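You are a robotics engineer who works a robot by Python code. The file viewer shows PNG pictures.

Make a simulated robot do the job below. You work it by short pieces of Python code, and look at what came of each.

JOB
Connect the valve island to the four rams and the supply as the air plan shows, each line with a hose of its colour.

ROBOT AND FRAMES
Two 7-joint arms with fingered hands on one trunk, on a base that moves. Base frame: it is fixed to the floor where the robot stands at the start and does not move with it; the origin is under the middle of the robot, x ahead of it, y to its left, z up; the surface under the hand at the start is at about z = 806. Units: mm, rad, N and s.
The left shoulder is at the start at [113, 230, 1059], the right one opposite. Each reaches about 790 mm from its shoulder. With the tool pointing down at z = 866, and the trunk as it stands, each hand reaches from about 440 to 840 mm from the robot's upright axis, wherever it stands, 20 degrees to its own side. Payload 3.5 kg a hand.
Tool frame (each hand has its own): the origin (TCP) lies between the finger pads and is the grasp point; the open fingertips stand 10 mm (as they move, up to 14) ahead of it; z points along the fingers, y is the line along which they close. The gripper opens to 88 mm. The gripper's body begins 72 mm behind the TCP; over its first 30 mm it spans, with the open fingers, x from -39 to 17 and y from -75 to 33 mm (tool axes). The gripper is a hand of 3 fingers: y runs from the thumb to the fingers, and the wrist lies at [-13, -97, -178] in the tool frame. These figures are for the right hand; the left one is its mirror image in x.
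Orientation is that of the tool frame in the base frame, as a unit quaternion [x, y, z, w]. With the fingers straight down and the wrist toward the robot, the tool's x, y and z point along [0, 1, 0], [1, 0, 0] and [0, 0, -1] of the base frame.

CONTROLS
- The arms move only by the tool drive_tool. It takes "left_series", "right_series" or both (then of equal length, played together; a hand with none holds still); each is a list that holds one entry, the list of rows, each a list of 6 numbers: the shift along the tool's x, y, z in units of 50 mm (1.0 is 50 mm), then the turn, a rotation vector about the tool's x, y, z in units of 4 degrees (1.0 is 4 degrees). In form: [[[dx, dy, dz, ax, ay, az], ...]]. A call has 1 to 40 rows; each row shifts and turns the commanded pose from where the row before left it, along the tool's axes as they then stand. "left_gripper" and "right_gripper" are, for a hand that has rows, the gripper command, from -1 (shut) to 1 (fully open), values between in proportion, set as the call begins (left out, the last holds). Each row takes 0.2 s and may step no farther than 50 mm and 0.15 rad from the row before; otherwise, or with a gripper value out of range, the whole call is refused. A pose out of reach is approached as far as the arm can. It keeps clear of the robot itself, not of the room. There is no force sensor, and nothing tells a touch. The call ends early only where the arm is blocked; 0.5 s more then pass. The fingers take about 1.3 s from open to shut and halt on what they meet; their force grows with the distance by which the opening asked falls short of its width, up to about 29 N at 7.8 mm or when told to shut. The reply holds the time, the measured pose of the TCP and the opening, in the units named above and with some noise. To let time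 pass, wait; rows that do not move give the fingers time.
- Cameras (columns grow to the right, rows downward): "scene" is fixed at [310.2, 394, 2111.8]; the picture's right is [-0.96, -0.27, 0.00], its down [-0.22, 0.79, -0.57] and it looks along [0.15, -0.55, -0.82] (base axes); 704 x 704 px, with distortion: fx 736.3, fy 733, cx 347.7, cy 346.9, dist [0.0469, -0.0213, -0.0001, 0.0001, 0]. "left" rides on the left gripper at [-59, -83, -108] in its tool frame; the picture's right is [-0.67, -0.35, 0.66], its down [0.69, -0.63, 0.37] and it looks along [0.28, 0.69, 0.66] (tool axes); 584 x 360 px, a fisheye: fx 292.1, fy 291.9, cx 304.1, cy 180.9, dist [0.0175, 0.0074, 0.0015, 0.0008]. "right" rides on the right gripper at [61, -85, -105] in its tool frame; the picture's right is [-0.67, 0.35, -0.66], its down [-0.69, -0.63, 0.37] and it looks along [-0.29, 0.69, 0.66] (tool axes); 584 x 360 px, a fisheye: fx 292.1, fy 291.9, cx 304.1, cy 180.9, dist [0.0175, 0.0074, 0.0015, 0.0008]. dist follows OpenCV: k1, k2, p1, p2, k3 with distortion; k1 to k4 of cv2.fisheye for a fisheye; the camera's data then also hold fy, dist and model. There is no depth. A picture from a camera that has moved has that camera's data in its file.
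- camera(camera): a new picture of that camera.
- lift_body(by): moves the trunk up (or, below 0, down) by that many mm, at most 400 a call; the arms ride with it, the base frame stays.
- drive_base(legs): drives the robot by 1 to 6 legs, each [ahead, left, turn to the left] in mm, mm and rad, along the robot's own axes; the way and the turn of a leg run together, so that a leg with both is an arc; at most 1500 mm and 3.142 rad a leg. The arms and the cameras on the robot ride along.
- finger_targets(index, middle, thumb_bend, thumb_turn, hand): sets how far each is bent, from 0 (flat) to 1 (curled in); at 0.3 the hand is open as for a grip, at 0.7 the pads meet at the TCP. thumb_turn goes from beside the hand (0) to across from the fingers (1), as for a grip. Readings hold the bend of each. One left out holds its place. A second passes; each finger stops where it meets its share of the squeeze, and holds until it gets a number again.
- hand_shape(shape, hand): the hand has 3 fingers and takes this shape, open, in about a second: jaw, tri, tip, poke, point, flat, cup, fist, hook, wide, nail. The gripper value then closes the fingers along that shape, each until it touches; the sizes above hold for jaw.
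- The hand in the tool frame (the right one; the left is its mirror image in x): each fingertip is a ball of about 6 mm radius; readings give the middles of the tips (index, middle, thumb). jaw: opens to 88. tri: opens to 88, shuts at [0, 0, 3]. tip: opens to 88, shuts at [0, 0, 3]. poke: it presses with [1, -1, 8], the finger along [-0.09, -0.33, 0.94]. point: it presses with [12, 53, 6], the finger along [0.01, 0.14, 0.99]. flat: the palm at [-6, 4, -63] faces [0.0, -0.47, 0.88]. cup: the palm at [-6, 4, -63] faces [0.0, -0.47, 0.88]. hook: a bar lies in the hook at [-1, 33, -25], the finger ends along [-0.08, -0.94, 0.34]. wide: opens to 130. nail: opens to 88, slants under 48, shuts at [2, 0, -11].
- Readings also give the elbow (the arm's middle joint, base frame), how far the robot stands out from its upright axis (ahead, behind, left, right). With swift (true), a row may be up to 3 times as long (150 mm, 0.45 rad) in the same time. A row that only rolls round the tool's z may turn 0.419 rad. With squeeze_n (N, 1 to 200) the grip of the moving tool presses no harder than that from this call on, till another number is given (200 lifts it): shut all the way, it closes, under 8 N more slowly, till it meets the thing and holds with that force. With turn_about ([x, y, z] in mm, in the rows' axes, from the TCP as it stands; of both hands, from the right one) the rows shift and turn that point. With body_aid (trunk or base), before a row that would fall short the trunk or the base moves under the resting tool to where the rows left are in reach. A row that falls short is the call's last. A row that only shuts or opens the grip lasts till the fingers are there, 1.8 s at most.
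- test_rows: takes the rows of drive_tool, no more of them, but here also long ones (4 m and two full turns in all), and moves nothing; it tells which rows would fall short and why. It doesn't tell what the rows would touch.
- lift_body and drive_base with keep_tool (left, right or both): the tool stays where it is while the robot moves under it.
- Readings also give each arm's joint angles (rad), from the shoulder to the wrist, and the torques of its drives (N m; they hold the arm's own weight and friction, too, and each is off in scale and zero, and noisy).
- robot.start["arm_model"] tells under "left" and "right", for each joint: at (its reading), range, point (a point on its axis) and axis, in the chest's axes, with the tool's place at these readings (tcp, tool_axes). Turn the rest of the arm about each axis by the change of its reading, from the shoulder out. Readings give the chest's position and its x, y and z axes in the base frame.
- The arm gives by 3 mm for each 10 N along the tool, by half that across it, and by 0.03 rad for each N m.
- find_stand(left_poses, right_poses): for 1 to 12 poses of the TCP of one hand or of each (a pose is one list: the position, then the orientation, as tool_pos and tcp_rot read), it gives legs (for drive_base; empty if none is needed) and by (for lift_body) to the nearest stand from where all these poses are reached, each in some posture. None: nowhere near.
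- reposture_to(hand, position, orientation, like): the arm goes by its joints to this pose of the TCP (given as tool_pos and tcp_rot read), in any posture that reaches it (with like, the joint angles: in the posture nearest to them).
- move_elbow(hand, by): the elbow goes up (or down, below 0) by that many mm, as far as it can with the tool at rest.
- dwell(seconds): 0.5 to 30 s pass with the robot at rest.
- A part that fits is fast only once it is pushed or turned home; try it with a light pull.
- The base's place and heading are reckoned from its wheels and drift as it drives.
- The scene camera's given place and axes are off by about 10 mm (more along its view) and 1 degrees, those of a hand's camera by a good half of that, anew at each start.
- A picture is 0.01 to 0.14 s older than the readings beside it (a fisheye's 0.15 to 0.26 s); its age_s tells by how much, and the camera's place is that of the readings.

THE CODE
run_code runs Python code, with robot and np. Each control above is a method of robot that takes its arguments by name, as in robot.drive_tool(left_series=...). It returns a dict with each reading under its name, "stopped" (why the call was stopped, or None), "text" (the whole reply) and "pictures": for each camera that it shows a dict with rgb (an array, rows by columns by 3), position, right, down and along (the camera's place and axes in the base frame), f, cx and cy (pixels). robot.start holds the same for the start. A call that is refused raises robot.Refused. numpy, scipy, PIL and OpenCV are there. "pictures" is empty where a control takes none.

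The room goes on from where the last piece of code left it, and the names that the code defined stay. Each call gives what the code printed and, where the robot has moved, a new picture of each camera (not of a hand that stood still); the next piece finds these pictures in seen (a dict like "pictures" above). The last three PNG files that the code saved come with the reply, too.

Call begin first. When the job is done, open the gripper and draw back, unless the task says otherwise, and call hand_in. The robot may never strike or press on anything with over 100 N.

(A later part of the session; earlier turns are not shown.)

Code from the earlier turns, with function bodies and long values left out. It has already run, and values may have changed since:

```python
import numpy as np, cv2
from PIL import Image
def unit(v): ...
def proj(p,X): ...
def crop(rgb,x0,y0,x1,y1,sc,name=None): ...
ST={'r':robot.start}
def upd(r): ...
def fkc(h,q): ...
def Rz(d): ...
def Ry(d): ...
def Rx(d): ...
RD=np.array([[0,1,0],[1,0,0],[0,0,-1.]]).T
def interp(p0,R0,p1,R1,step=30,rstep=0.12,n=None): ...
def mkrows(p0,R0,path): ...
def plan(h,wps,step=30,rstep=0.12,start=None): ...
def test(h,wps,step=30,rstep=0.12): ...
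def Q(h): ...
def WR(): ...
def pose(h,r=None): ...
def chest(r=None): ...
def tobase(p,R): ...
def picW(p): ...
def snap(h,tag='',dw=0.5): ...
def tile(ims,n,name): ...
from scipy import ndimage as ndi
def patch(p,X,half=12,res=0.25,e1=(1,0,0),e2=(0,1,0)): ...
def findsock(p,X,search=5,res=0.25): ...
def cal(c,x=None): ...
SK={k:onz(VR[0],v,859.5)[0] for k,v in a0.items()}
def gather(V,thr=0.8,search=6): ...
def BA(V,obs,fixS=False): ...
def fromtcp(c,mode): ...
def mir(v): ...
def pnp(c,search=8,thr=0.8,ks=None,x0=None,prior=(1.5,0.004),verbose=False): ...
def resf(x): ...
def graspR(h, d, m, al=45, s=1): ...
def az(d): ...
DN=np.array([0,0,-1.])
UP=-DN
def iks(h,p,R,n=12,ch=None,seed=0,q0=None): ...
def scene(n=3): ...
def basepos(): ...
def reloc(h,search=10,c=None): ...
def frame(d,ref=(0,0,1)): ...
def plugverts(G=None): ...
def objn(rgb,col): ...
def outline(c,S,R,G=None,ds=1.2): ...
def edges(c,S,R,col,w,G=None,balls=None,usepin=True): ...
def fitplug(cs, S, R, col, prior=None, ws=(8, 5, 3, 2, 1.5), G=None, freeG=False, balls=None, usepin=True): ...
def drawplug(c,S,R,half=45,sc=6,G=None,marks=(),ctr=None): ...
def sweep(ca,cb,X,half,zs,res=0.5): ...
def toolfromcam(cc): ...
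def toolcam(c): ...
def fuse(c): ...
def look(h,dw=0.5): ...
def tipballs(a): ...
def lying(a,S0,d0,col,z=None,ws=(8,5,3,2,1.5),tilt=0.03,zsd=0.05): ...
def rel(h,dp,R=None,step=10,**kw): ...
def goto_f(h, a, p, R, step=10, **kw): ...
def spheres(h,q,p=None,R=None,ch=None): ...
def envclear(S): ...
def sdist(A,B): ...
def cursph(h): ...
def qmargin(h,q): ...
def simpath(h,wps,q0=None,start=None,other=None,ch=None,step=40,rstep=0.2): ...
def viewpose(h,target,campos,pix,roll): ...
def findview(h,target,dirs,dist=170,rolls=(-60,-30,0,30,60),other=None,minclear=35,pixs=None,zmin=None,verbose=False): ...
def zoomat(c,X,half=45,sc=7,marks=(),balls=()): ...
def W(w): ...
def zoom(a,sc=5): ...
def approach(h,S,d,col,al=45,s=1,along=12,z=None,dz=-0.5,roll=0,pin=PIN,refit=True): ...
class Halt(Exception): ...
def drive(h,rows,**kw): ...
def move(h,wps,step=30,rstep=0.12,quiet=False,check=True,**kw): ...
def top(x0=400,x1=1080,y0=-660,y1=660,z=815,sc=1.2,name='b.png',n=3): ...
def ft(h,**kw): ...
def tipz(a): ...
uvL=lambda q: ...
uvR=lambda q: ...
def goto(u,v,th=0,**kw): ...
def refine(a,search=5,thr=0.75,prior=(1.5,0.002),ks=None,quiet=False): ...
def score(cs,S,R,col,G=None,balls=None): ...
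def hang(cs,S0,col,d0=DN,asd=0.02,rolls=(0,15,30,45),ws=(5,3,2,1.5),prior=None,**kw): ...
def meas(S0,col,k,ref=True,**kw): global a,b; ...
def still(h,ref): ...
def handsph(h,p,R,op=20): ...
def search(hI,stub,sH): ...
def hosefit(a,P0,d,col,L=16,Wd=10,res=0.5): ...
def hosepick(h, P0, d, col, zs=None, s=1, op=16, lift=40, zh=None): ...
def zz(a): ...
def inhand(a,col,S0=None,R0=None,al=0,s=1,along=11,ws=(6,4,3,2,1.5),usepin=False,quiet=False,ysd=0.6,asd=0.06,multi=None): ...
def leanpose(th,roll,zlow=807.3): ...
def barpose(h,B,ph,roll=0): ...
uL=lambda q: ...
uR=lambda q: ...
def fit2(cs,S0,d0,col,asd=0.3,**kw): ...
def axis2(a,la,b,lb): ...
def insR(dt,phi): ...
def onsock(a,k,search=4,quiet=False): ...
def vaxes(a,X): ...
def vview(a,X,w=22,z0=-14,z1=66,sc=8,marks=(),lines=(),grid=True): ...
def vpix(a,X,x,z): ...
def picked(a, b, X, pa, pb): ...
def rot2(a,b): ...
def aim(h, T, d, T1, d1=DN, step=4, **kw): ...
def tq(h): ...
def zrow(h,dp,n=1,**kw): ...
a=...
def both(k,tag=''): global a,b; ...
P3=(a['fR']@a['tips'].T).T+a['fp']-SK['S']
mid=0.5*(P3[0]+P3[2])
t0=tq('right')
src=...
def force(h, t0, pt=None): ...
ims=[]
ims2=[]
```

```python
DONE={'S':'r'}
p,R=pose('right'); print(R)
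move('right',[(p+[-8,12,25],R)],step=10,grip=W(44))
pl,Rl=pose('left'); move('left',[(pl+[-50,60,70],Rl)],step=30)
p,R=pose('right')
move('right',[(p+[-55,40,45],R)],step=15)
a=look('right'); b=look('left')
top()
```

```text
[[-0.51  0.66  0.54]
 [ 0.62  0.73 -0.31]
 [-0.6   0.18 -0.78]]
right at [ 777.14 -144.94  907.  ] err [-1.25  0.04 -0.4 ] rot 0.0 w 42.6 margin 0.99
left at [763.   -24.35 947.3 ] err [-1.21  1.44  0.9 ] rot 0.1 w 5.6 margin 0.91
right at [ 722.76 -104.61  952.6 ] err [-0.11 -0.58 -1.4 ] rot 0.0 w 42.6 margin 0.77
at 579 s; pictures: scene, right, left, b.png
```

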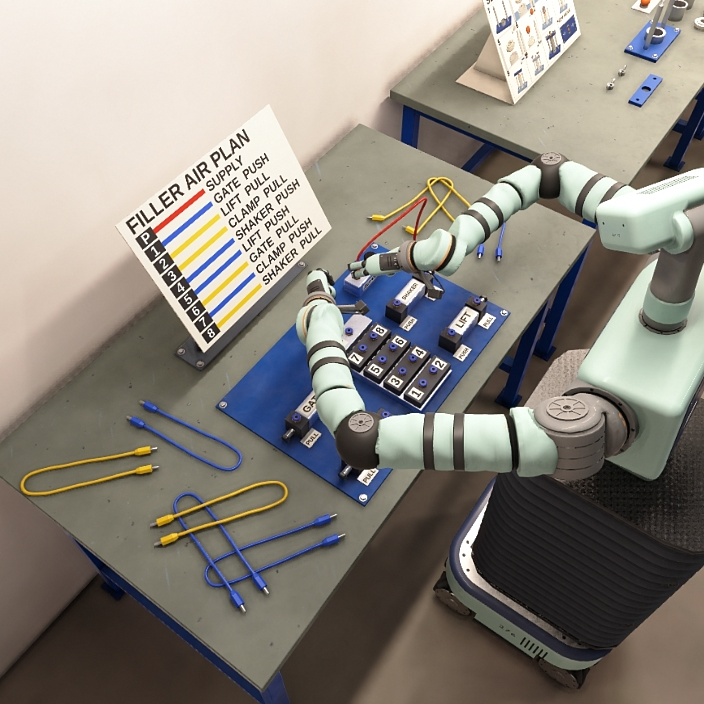

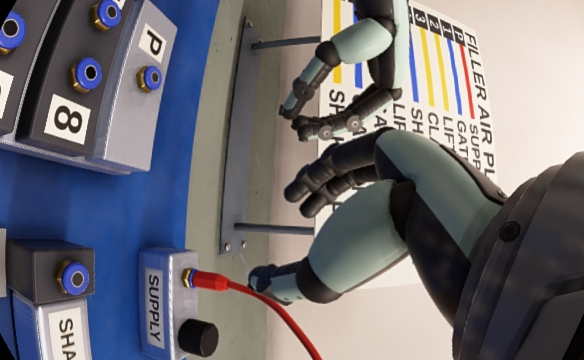

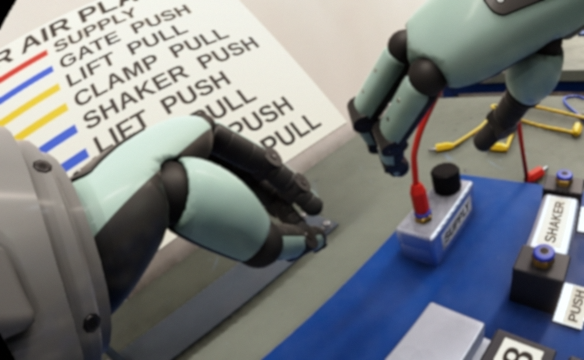

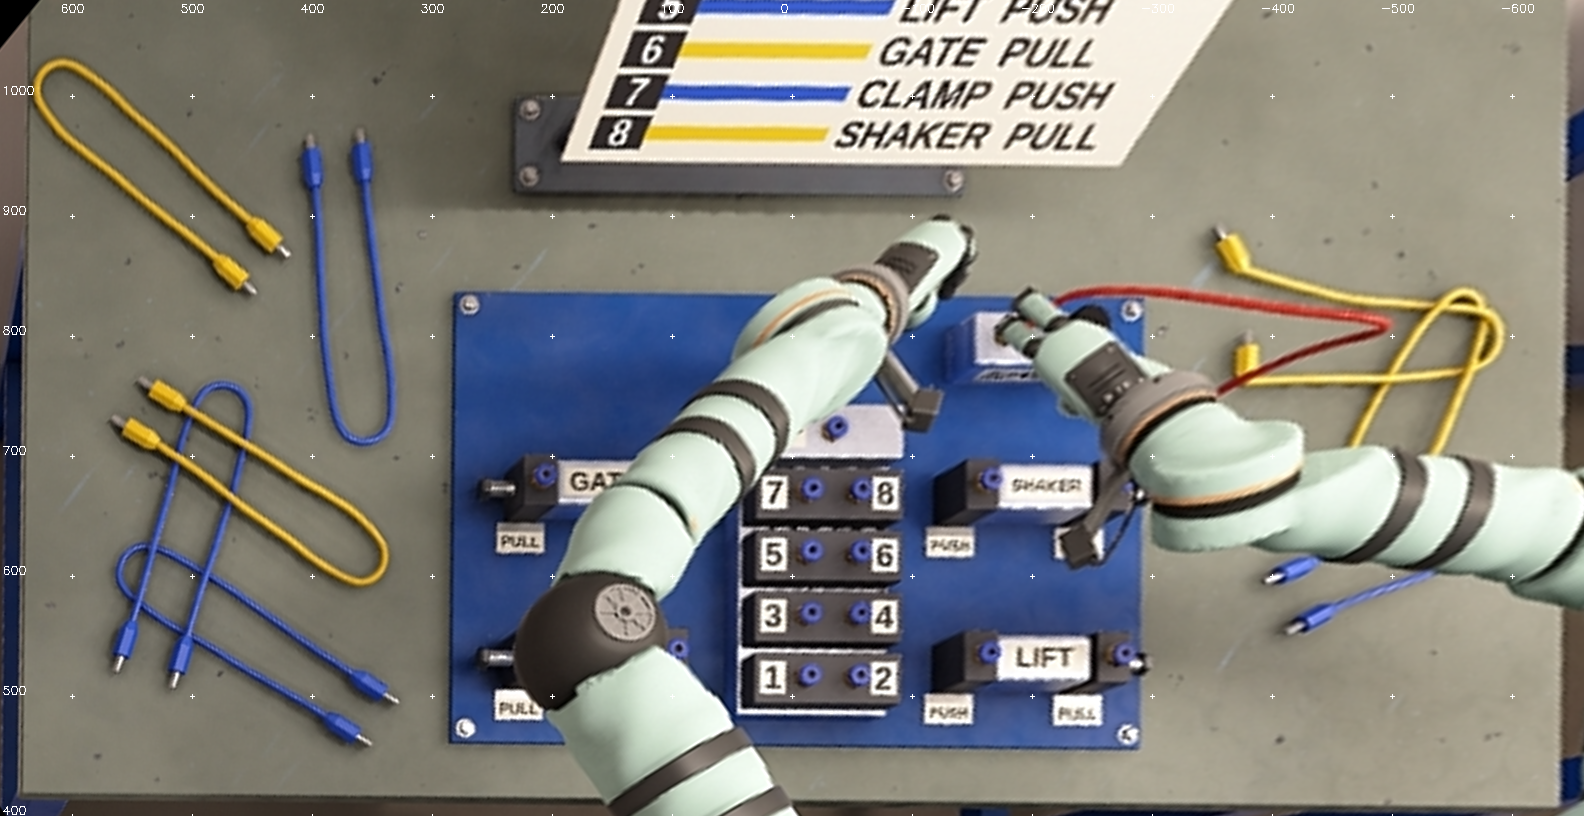

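```python
p,R=pose('right')
move('right',[(p+[-90,-20,80],R),([560,-330,1030],Rz(0)@RD)],step=30)
a=look('right'); b=look('left')
top(550,950,-650,-50,815,2.4)
Image.fromarray(crop(a['rgb'],0,0,584,360,2.5)).save('a.png')
```

```text
right at [ 559.29 -330.72 1029.8 ] err [-0.71 -0.72 -0.2 ] rot 0.4 w 42.7 margin 0.12
at 584 s; pictures: scene, right, b.png, a.png
```

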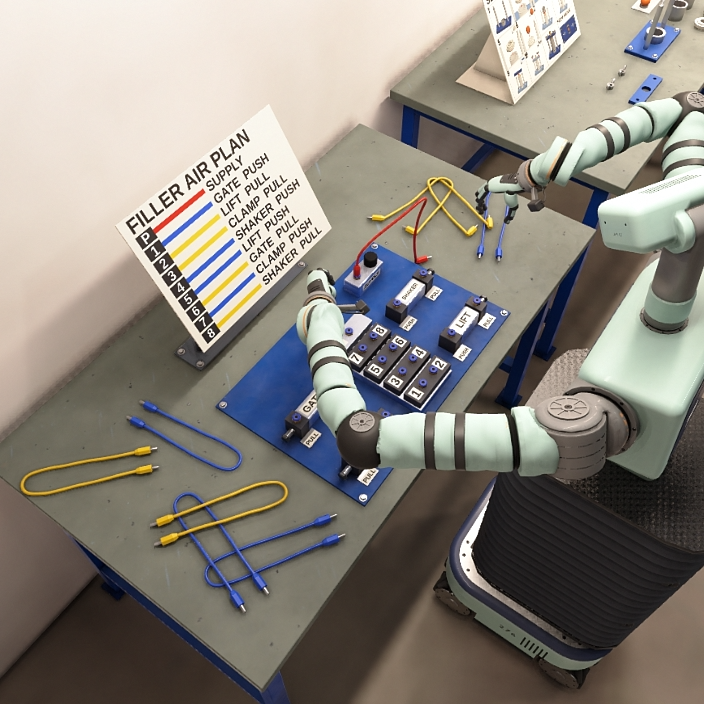

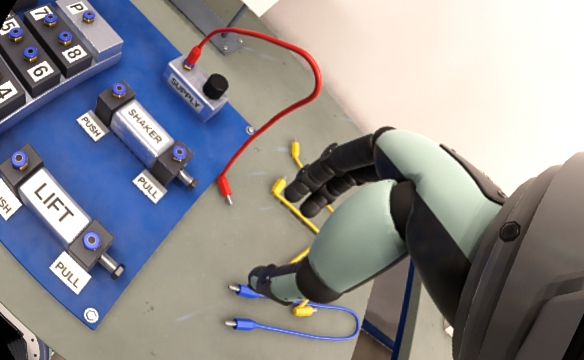

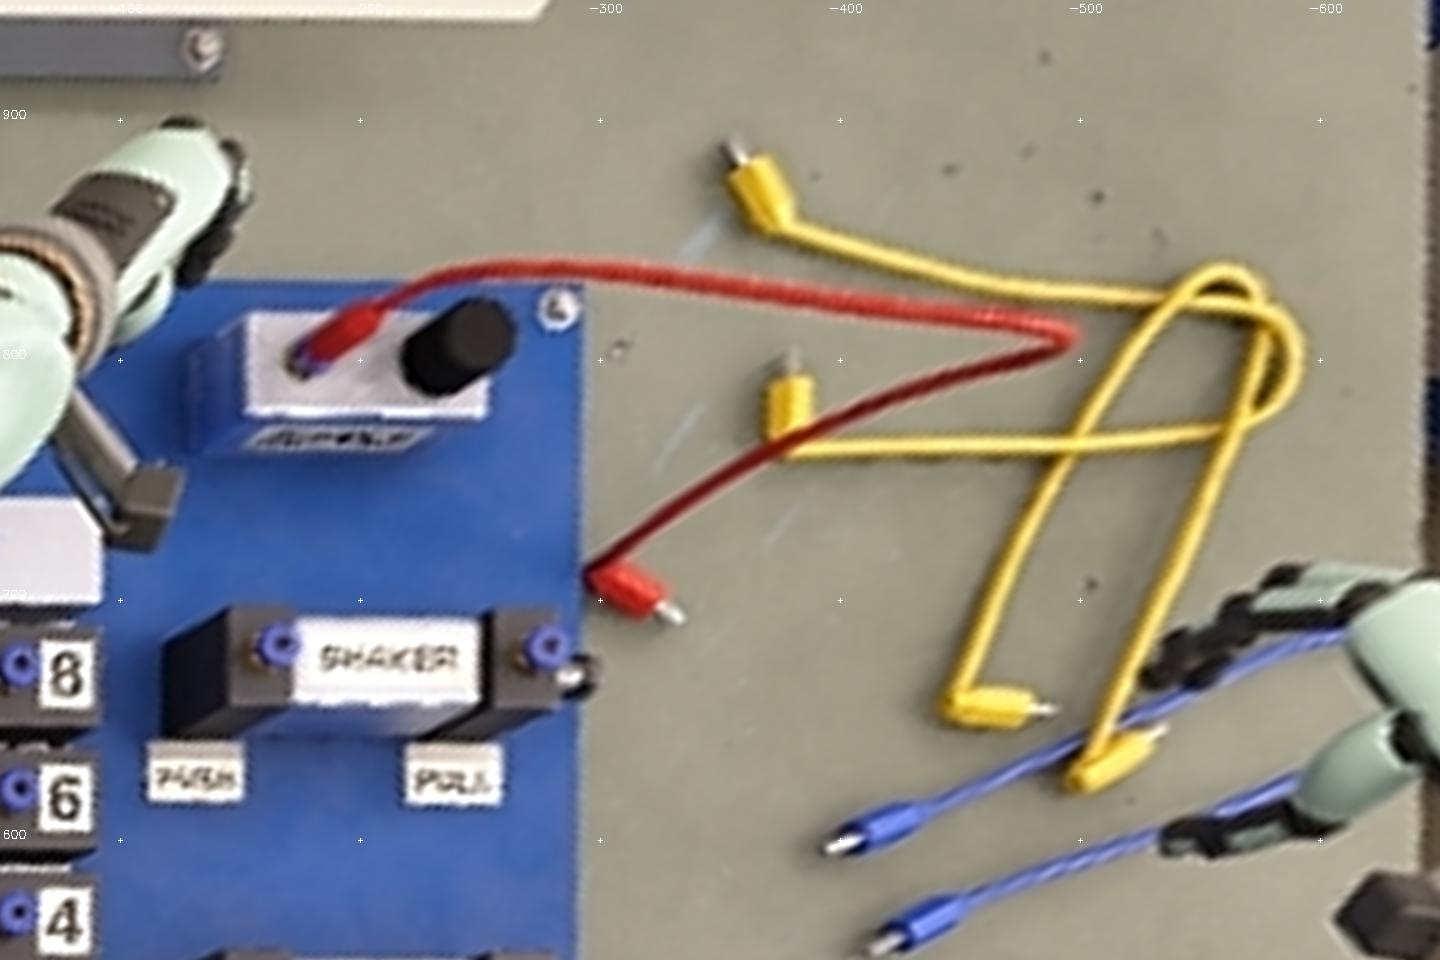

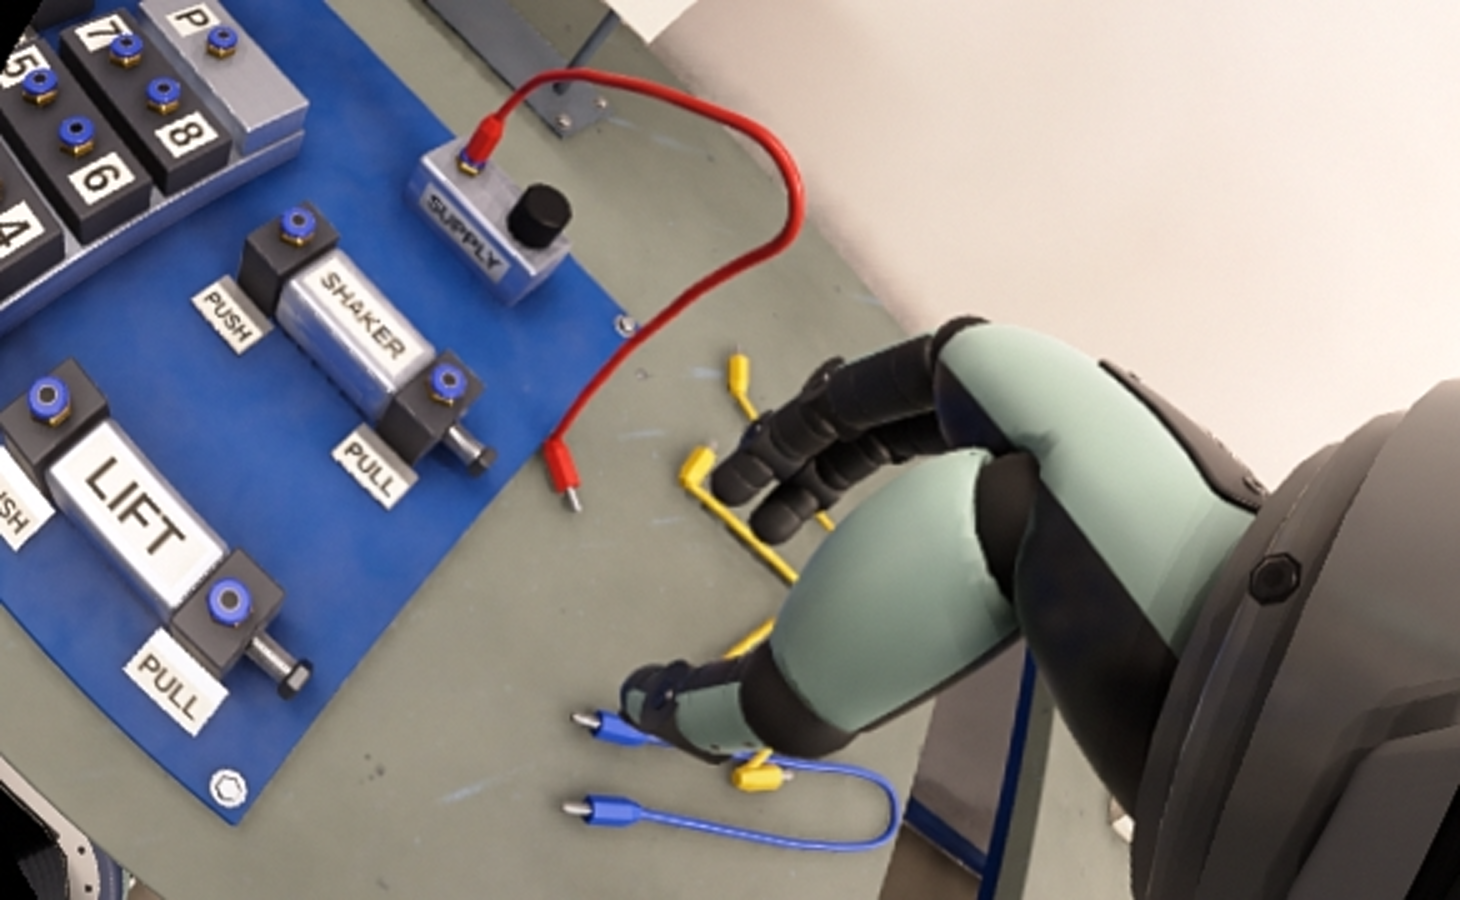

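```python
src='''
def ridge(c,col):
    key='ridge'+col
    if key in c and c.get('ridge_id')==id(c['rgb']): return c[key]
    x=c['rgb'].astype(np.float32); s=x.sum(2)/3+25; r,g,b=x[...,0],x[...,1],x[...,2]
    if col=='r': o=(r-np.maximum(g,b))/s
    elif col=='y': o=(np.minimum(r,g*1.15)-b)/s-np.maximum(r-1.6*g,0)/s*2
    else: o=(b-0.5*r-0.5*g)/s
    o=np.clip(o,0,1.0).astype(np.float32); sig=np.array([0.8,1.4,2.5,4.5]); L=[]
    for sg in sig:
        G=cv2.GaussianBlur(o,(0,0),sg); xx=cv2.Sobel(G,-1,2,0,ksize=3)/4; yy=cv2.Sobel(G,-1,0,2,ksize=3)/4; xy=cv2.Sobel(G,-1,1,1,ksize=3)/4
        l=0.5*(xx+yy)-np.sqrt(0.25*(xx-yy)**2+xy**2); L.append(np.maximum(-l,0)*sg*sg*2.5)
    c[key]=np.array(L); c['ridge_id']=id(c['rgb']); return c[key]
def rscore(c,col,P):
    L=ridge(c,col); uv=proj(c,P); D=np.linalg.norm(P-c['position'],axis=1); w=2.9*c['f']/D
    s=np.clip(np.log(np.maximum(w,0.1)/0.8)/np.log(1.78),0,3)
    return ndi.map_coordinates(L,[s,uv[:,1],uv[:,0]],order=1,cval=0.)
def trace(cs,col,P0,d0,L=450,st=7,beam=250,kap=0.5,first=60,seed=0,cap=0.45):
    rng=np.random.default_rng(seed); P0=np.asarray(P0,float)
    paths=np.repeat(P0[None,None],beam,0)+rng.normal(0,1.5,(beam,1,3)); D=unit(d0)+rng.normal(0,np.radians(first)/2,(beam,3)); D/=np.linalg.norm(D,axis=1)[:,None]; sc=np.zeros(beam); m=24
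    for k in range(int(L/st)):
        D0=np.repeat(D,m,0); N=D0+rng.normal(0,0.17,D0.shape); N/=np.linalg.norm(N,axis=1)[:,None]
        A=np.repeat(paths[:,-1],m,0); B=A+st*N
        s=np.repeat(sc,m)-kap*((N-D0)**2).sum(1)-np.maximum(803-B[:,2],0)*0.2
        for c in cs:
            v=0.5*(rscore(c,col,B)+rscore(c,col,0.5*(A+B))); s+=cap*np.tanh(v/cap)
        i=np.argsort(-s)[:beam*3]; _,j=np.unique(np.round(np.c_[B[i]/0.8,N[i]/0.12]),axis=0,return_index=True); i=i[np.sort(j)][:beam]
        paths=np.concatenate([paths[i//m],B[i][:,None]],1); D=N[i]; sc=s[i]
    P=paths[0]
    return P
def polish(cs,col,P,lam=0.02):
    from scipy.optimize import minimize
    st=np.linalg.norm(P[1]-P[0]); P=P.copy()
    for it in range(60):
        g=np.zeros_like(P)
        for ax in range(3):
            e=np.zeros(3); e[ax]=0.5
            for c in cs: g[:,ax]+=(rscore(c,col,P+e)-rscore(c,col,P-e))
        T=np.gradient(P,axis=0); T/=np.linalg.norm(T,axis=1)[:,None]
        d2=np.zeros_like(P); d2[1:-1]=P[2:]-2*P[1:-1]+P[:-2]; d4=np.zeros_like(P); d4[2:]+=d2[1:-1]; d4[1:-1]-=2*d2[1:-1]; d4[:-2]+=d2[1:-1]
        dP=np.clip(2.0*g,-0.3,0.3)-0.05*d4; P+=dP-T*(dP*T).sum(1)[:,None]
    return P
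def showcurve(c,P,sc=2.5,pad=25,every=7,marks=(),maxw=900):
    uv=proj(c,P); H,Wd=c['rgb'].shape[:2]
    x0,y0=np.maximum(uv.min(0)-pad,0).astype(int); x1=int(min(uv[:,0].max()+pad,Wd)); y1=int(min(uv[:,1].max()+pad,H))
    if x1-x0<10 or y1-y0<10: x0,y0,x1,y1=0,0,Wd,H
    sc=min(maxw/(x1-x0),700/(y1-y0),6); im=crop(c['rgb'],x0,y0,x1,y1,sc).copy()
    T=lambda q:(int((q[0]-x0+.5)*sc),int((q[1]-y0+.5)*sc))
    for i,q in enumerate(uv):
        cv2.circle(im,T(q),1,(0,255,0),-1)
        if i%every==0: cv2.putText(im,str(i),(T(q)[0]+6,T(q)[1]),0,0.4,(255,255,255),1)
    for m in marks: cv2.drawMarker(im,T(proj(c,m)[0]),(255,0,255),0,11,1)
    return im
def hcat(ims,name='a.png'):
    H=max(i.shape[0] for i in ims); im=np.hstack([np.pad(i,((0,H-i.shape[0]),(0,4),(0,0))) for i in ims])
    if im.shape[1]>1900: im=cv2.resize(im,None,fx=1900/im.shape[1],fy=1900/im.shape[1],interpolation=cv2.INTER_AREA)
    Image.fromarray(im).save(name)
'''
open('lib19.py','w').write(src); exec(src)
sc_=scene(3); ar=refine(a)
if isinstance(ar,tuple): print(len(ar)); ar=ar[0]
import time; t=time.time()
P=trace([sc_,ar],'r',SK['S']+[0,0,32],UP,L=460,first=15); P=polish([sc_,ar],'r',P); print(time.time()-t)
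print(P[::4].round(0))
hcat([showcurve(sc_,P),showcurve(ar,P)])
```

```text
right refine [('5', 0.83), ('6', 0.9), ('7', 0.79), ('8', 0.88), ('P', 0.79), ('Ss', 0.92), ('Sl', 0.92), ('Ls', 0.91), ('Ll', 0.91)] [ 0.4  -1.55 -0.27] 0.11
1.3149189949035645
[[ 784. -153.  889.]
 [ 782. -158.  917.]
 [ 773. -168.  941.]
 [ 762. -184.  961.]
 [ 749. -201.  979.]
 [ 735. -219.  996.]
 [ 722. -237. 1012.]
 [ 711. -257. 1028.]
 [ 703. -283. 1031.]
 [ 707. -299. 1013.]
 [ 713. -297.  985.]
 [ 717. -294.  958.]
 [ 720. -294.  930.]
 [ 721. -293.  902.]
 [ 721. -295.  874.]
 [ 720. -298.  846.]
 [ 718. -303.  819.]]
at 584 s; pictures: a.png
```

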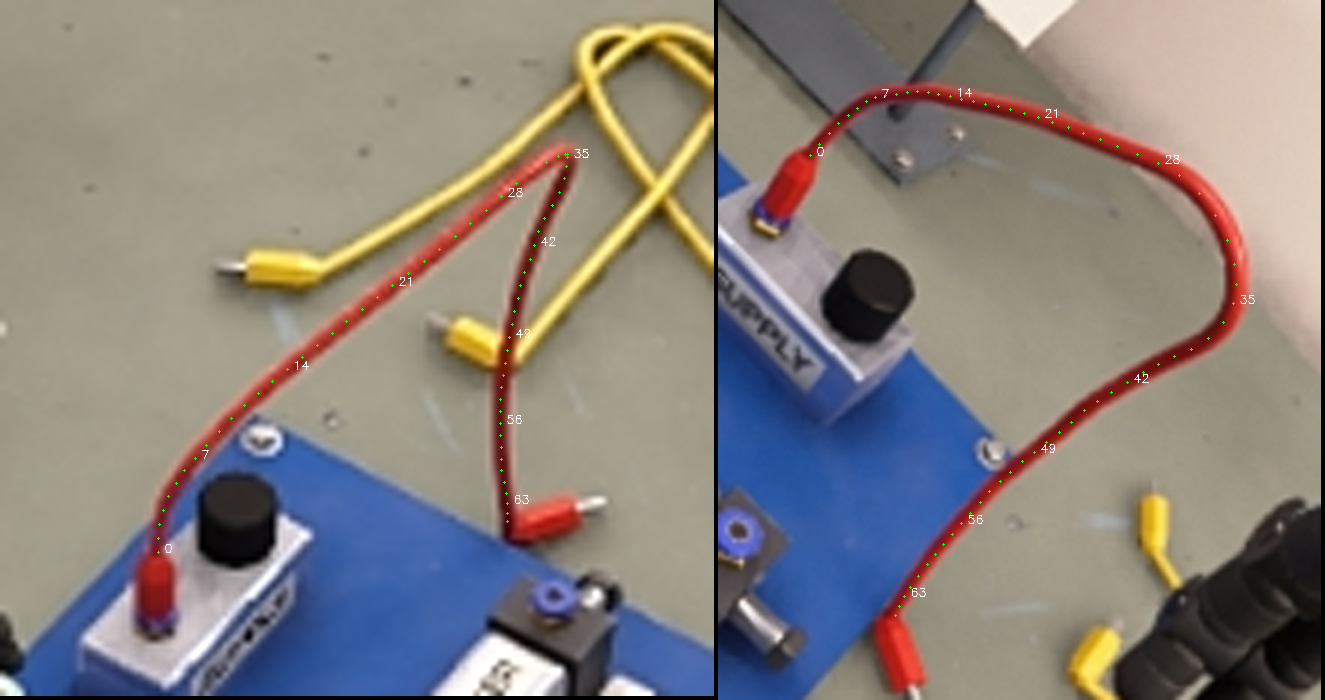

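```python
i=47; Hp=P[i]; Hd=unit(P[i+2]-P[i-2]); print(Hp,Hd)
for azd in [-35,-50,-65]:
  for al in [10,25]:
    Rg=graspR('left',Hd,az(azd),al,-1); pg=Hp-Rg@[0,0,2]
    wps=[([690,-80,1000],None),(pg-110*Rg[:,2]+[0,0,10],Rg),(pg-45*Rg[:,2],Rg),(pg,Rg),(pg+[0,0,120],Rg)]
    print(azd,al,test('left',wps)[:40],simpath('left',wps))
```

```text
[ 719.46 -293.64  936.95] [ 0.07  0.01 -1.  ]
-35 10 every row is in reach
left fingertips at {'err': 57.97, 'margin': 0.03, 'env': 22.81, 'other': -15.28, 'q': array([ 1.08, -0.37, -0.6 ,  1.13, -0.55, -1.41,  2.97])}
-35 25 left hand would fall short: row 23, 24,  {'err': 20.28, 'margin': 0.03, 'env': 45.16, 'other': -26.59, 'q': array([ 1.27, -0.37, -0.6 ,  1.04, -0.18, -1.67,  2.91])}
-50 10 every row is in reach
left fingertips at {'err': 0.07, 'margin': 0.03, 'env': 24.27, 'other': 20.2, 'q': array([ 0.96, -0.35, -0.51,  1.27, -0.55, -1.05,  2.61])}
-50 25 every row is in reach
left fingertips at {'err': 0.07, 'margin': 0.08, 'env': 44.17, 'other': 1.02, 'q': array([ 1.11, -0.32, -0.52,  1.26, -0.17, -1.39,  2.49])}
-65 10 every row is in reach
left fingertips at {'err': 0.07, 'margin': 0.06, 'env': 14.35, 'other': 55.39, 'q': array([ 0.94, -0.23, -0.49,  1.36, -0.19, -0.84,  2.24])}
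-65 25 every row is in reach
left fingertips at {'err': 0.07, 'margin': 0.22, 'env': 30.18, 'other': 32.83, 'q': array([ 1.1 , -0.17, -0.54,  1.36,  0.11, -1.21,  2.22])}
at 584 s; pictures: scene
```

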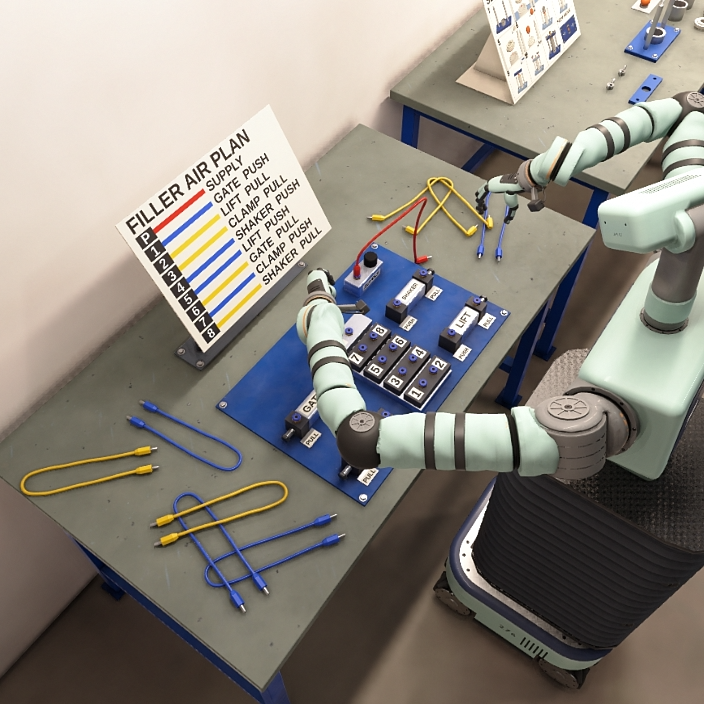

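```python
move('right',[([560,-440,960],Rz(15)@Ry(-15)@RD)],step=35)
Rg=graspR('left',Hd,az(-62),25,-1); pg=Hp-Rg@[0,0,2]
wps=[([680,-70,990],None),(pg-120*Rg[:,2]+[-15,0,0],Rg),(pg-45*Rg[:,2],Rg)]
move('left',wps,step=25,grip=W(28),squeeze_n=200)
a=look('right'); b=look('left'); sc_=scene(2)
ar=refine(a)
P2=polish([ar,b],'r',P[38:62]); print((P2-P[38:62])[::3])
hcat([showcurve(ar,P2,marks=[b['fp']]),showcurve(b,P2,marks=[b['fp']])])
```

```text
right at [ 559.13 -439.76  959.4 ] err [-0.87  0.24 -0.6 ] rot 0.3 w 42.8 margin 0.19
left at [ 699.33 -254.78  955.3 ] err [ 1.24  1.42 -0.38] rot 0.1 w 28.0 margin 0.42
right refine [('Ss', 0.8), ('Sl', 0.89), ('Ll', 0.91)] [ 0.31 -0.46  0.83] 0.13
[[ 0.52 -0.27  0.09]
 [-0.25 -0.29 -0.08]
 [ 0.07 -0.2  -0.01]
 [-0.21 -0.14 -0.02]
 [ 0.21 -0.26  0.01]
 [ 0.03 -0.01  0.  ]
 [ 0.23  0.05 -0.01]
 [-0.54  0.23  0.01]]
at 592 s; pictures: scene, right, left, a.png
```

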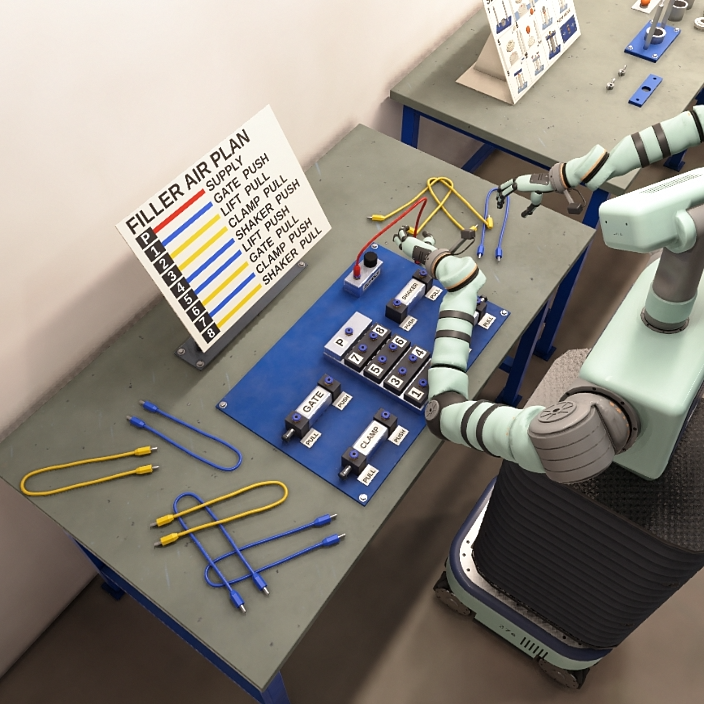

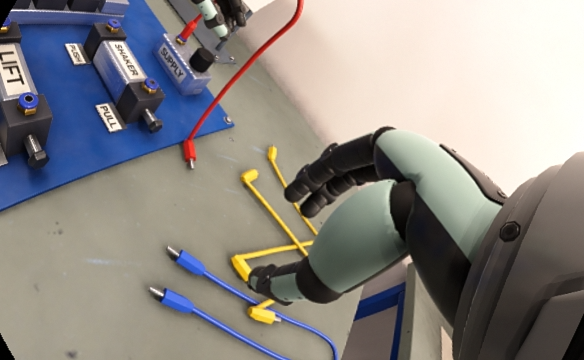

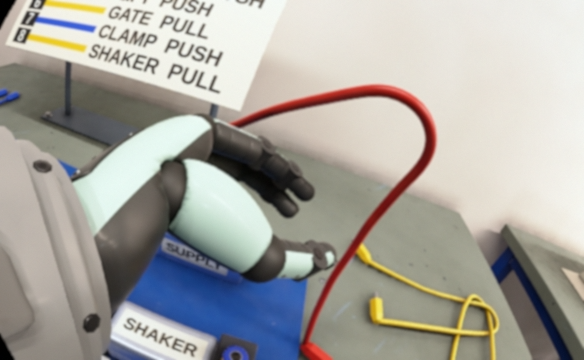

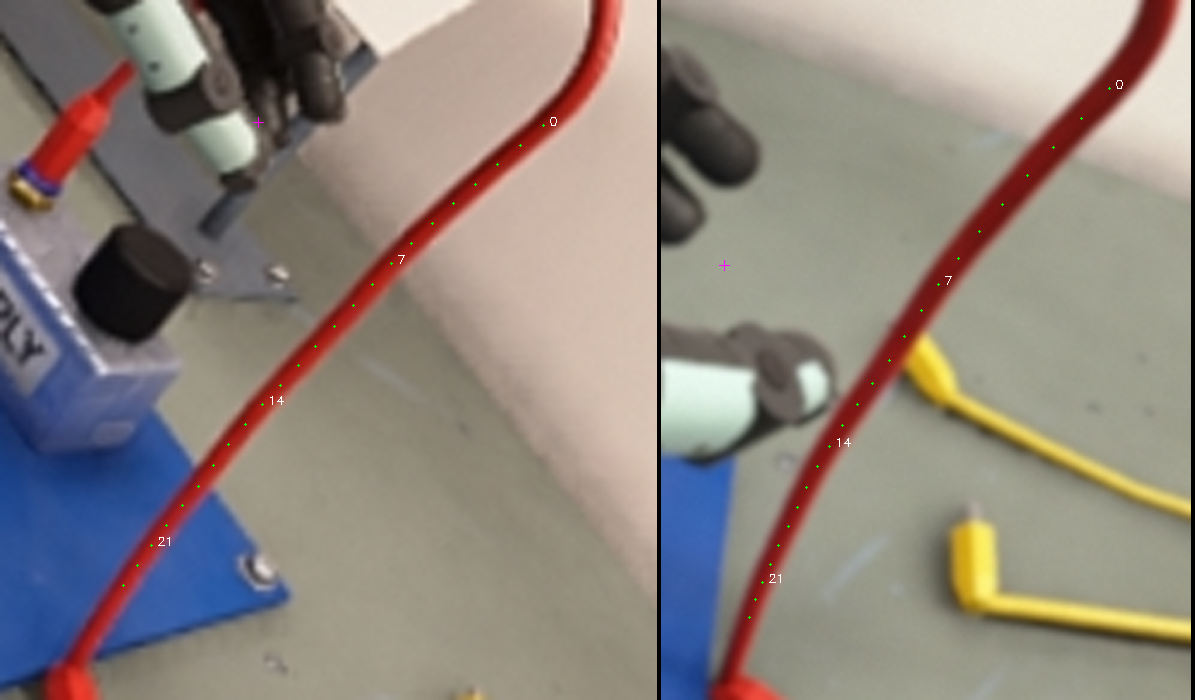

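```python
Hp=P2[9]; pg=Hp-Rg@[0,0,1.5]
goto_f('left',b,pg-8*Rg[:,2],Rg,step=12,quiet=True); b=look('left'); goto_f('left',b,pg,Rg,step=4,quiet=True); b=look('left'); print(b['fp']-pg); i1=zoom(b)
drive('left',[[0]*6],grip=-1,squeeze_n=8); b=look('left'); i2=zoom(b); print(ST['r']['left_grip_width'],b['tips'])
rel('left',[0,0,50],step=10,quiet=True); rel('left',[-30,40,80],step=15)
b=look('left'); a=look('right'); i3=zoom(b); print(ST['r']['left_grip_width'],b['tips'])
tile([i1,i2,i3],3,'a.png')
```

```text
[0.03 0.48 0.41]
0.0 [[ -8.6   1.5   2.8]
 [  6.7   3.4   5.8]
 [  0.5 -10.3   4.1]]
left at [ 689.93 -251.86 1068.4 ] err [0.61 1.37 0.7 ] rot 0.2 w 0.0 margin 0.45
0.0 [[ -8.6   1.5   2.8]
 [  6.7   3.4   5.8]
 [  0.1 -11.5   4.4]]
at 602 s; pictures: scene, left, a.png
```

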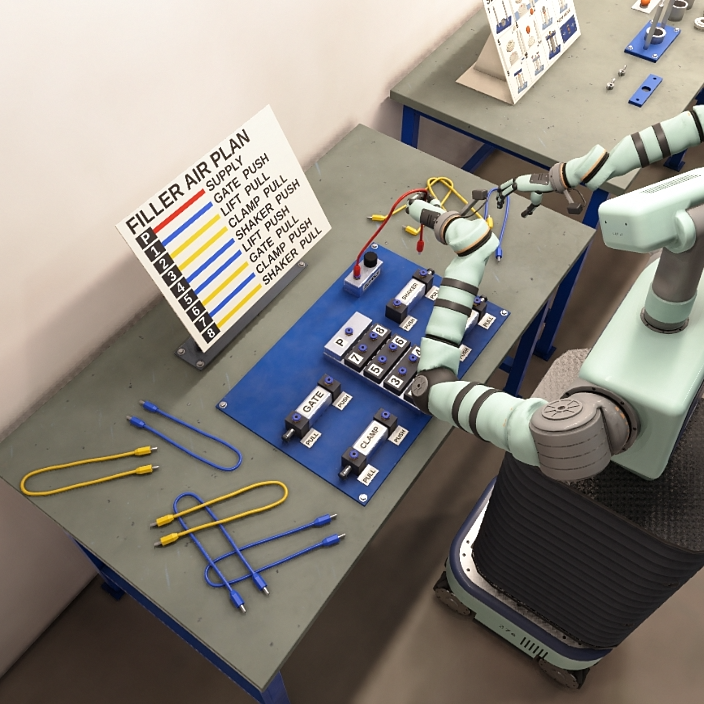

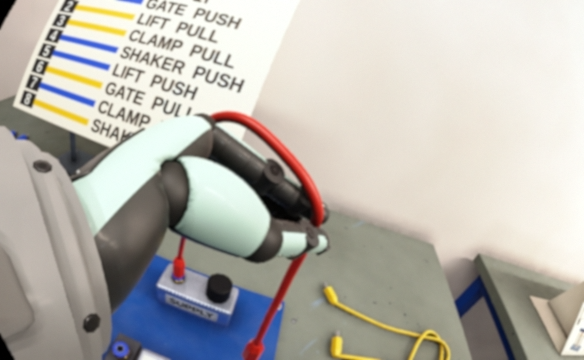

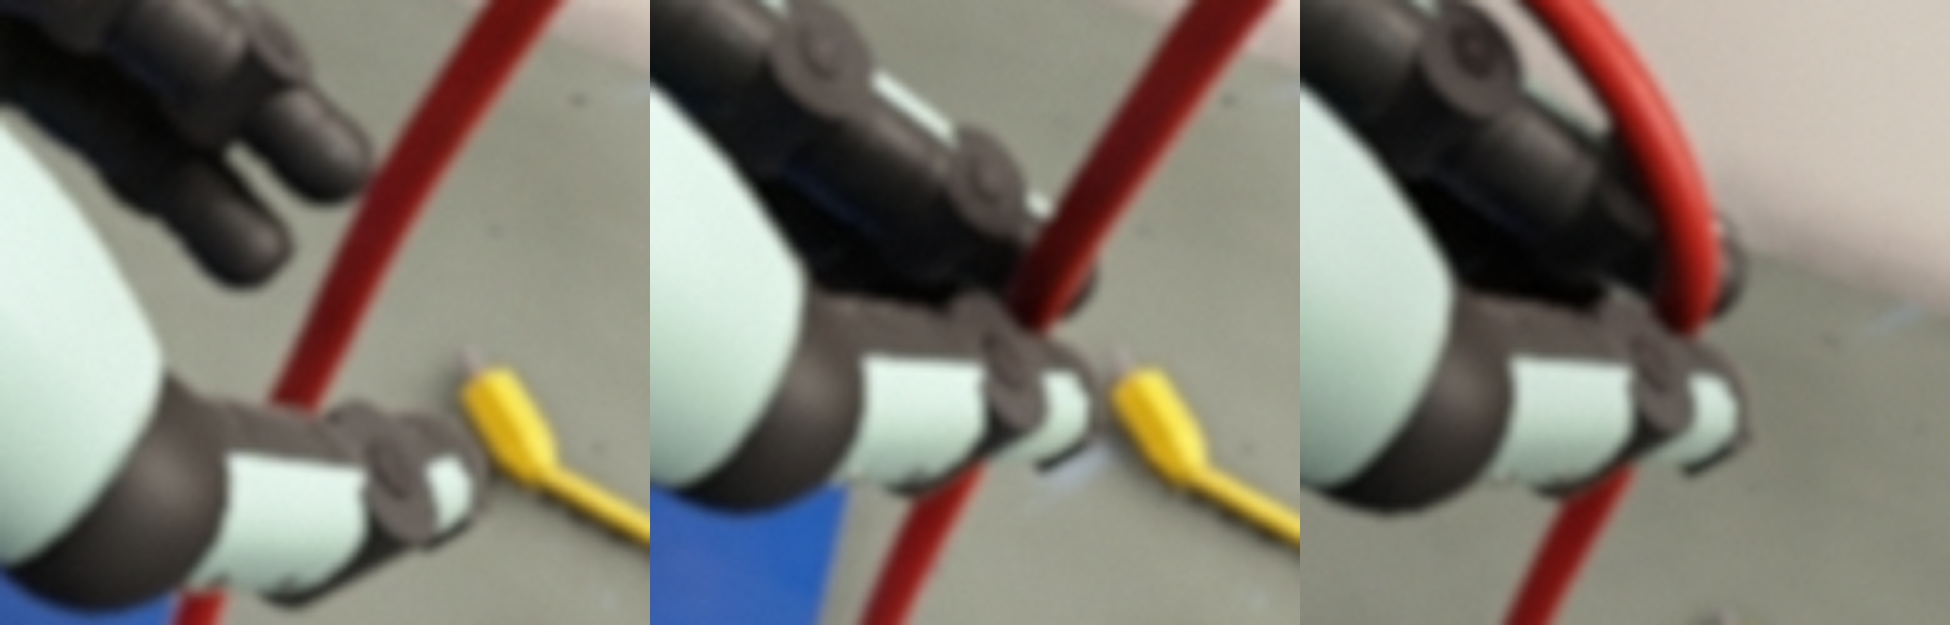

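```python
sc_=scene(2)
P=trace([sc_,b],'r',b['fp']+[0,0,-22],DN,L=140,first=20); print(P[::2].round(1))
hcat([showcurve(sc_,P),showcurve(b,P)])
S0=P[15]+[0,0,-30]
for psi in [-20,0,20,40,60]:
    Rb=graspR('right',DN,az(psi),60,1); pb=S0+[0,0,14]
    wps=[(pb-70*az(psi)+[0,-30,0],Rb),(pb-40*az(psi),Rb),(pb,Rb)]
    print(psi,test('right',wps)[:30],simpath('right',wps))
```

```text
[[ 687.8 -256.8 1043.8]
 [ 687.6 -257.3 1029.9]
 [ 686.9 -257.5 1015.9]
 [ 686.2 -256.7 1001.9]
 [ 685.9 -256.2  987.9]
 [ 686.5 -257.2  974. ]
 [ 687.2 -257.6  960. ]
 [ 687.3 -258.8  946.1]
 [ 689.3 -260.4  932.3]
 [ 691.6 -262.6  918.7]
 [ 693.9 -264.6  905.1]]
-20 every row is in reach
right fi {'err': 0.0, 'margin': 0.21, 'env': 68.71, 'other': 10.7, 'q': array([ 1.25,  1.15, -1.2 ,  1.87,  1.27, -0.79, -0.  ])}
0 every row is in reach
right fi {'err': 0.0, 'margin': 0.24, 'env': 68.71, 'other': 13.12, 'q': array([ 1.26,  1.17, -1.21,  1.73,  1.87, -0.71, -0.85])}
20 every row is in reach
right fi {'err': 0.02, 'margin': 0.25, 'env': 68.71, 'other': 17.37, 'q': array([ 1.04,  0.99, -0.8 ,  1.52,  2.19, -1.23, -1.26])}
40 every row is in reach
right fi {'err': 0.1, 'margin': 0.27, 'env': 68.71, 'other': 22.67, 'q': array([ 1.02,  0.77, -0.54,  1.26,  2.36, -1.8 , -1.4 ])}
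60 every row is in reach
right fi {'err': 0.41, 'margin': 0.1, 'env': 68.71, 'other': 28.26, 'q': array([ 1.17,  0.67, -0.6 ,  0.95,  2.6 , -2.22, -1.55])}
at 602 s; pictures: scene, a.png
```

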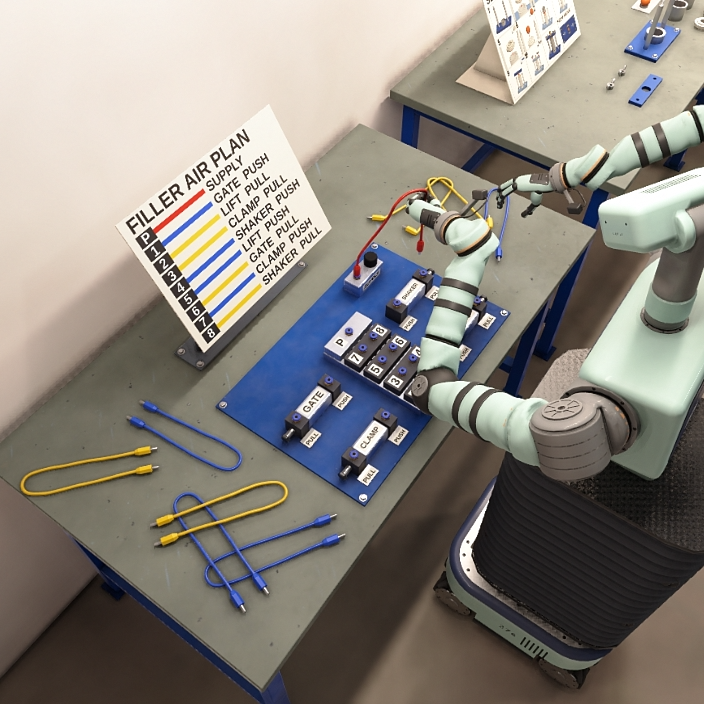

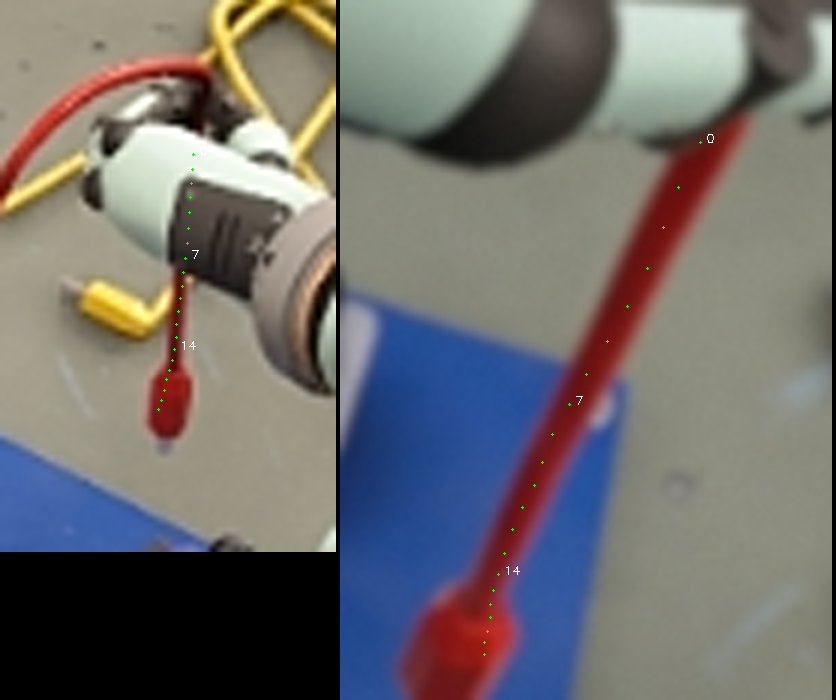

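```python
pl,Rl=pose('left'); tail=np.array([687.5,-259,938.])
for pos in [[690,-200,1075],[680,-140,1075]]:
 for yaw,tilt in [(-20,0),(-40,0),(-40,20),(-55,20)]:
    A=Ry(tilt)@Rz(yaw); Rl2=A@Rl; t2=np.array(pos)+A@(tail-pl)
    w=simpath('left',[(pos,Rl2)]); O=spheres('left',w['q'],np.array(pos,float),Rl2); out=[]
    for psi in [-20,0,20]:
        Rb=graspR('right',DN,az(psi),60,1); pb=t2+[0,0,-16]
        w2=simpath('right',[(pb-70*az(psi)+[0,-30,0],Rb),(pb,Rb)],other=O); out.append((w2['other'],w2['margin']))
    print(pos,yaw,tilt,w['err'],w['margin'],w['env'],t2.round(0),out)
```

```text
[690, -200, 1075] -20 0 0.0 0.57 85.83 [ 685. -205.  945.] [(13.61, 0.19), (17.58, 0.22), (22.65, 0.24)]
[690, -200, 1075] -40 0 0.0 0.55 87.73 [ 684. -204.  945.] [(17.58, 0.19), (22.65, 0.22), (28.07, 0.24)]
[690, -200, 1075] -40 20 0.0 0.52 88.56 [ 640. -204.  955.] [(53.6, 0.12), (50.52, 0.18), (45.14, 0.22)]
[690, -200, 1075] -55 20 0.0 0.51 87.91 [ 639. -202.  955.] [(56.7, 0.12), (54.15, 0.18), (49.06, 0.22)]
[680, -140, 1075] -20 0 0.0 0.56 79.01 [ 675. -145.  945.] [(13.61, 0.16), (17.58, 0.19), (22.65, 0.22)]
[680, -140, 1075] -40 0 0.0 0.58 84.34 [ 674. -144.  945.] [(17.58, 0.15), (22.65, 0.19), (28.07, 0.22)]
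[680, -140, 1075] -40 20 0.0 0.55 84.87 [ 630. -144.  955.] [(53.6, 0.08), (50.52, 0.13), (45.14, 0.2)]
[680, -140, 1075] -55 20 0.0 0.53 85.34 [ 629. -142.  955.] [(56.7, 0.08), (54.15, 0.13), (49.06, 0.2)]
at 602 s; pictures: none, as the robot has not moved
```

```python
A=Ry(21)@Rz(-35); pos=np.array([725,-200,1075.]); Rl2=A@Rl; t2=pos+A@(tail-pl); print(t2)
move('left',[(pos,Rl2)],step=12,rstep=0.08)
psi=-10; Rb=graspR('right',DN,az(psi),60,1); pb=t2+[0,0,-18]
move('right',[(pb-90*az(psi)+[0,-60,0],Rb),(pb-45*az(psi),Rb)],step=25,grip=W(30),squeeze_n=200)
a=look('right',1.0); b=look('left'); sc_=scene(1)
S0=t2+[0,0,-30]
tile([vview(a,S0,w=30,z0=-30,z1=50),vview(b,S0,w=30,z0=-30,z1=50),vview(sc_,S0,w=30,z0=-30,z1=50)],3,'a.png')
```

```text
[ 672.88 -204.09  955.65]
left at [ 721.63 -200.36 1074.8 ] err [-3.37 -0.36 -0.2 ] rot 0.2 w 0.0 margin 0.78
right at [ 627.79 -195.75  937.3 ] err [-0.77  0.53 -0.35] rot 0.3 w 29.5 margin 0.42
at 610 s; pictures: scene, right, left, a.png
```

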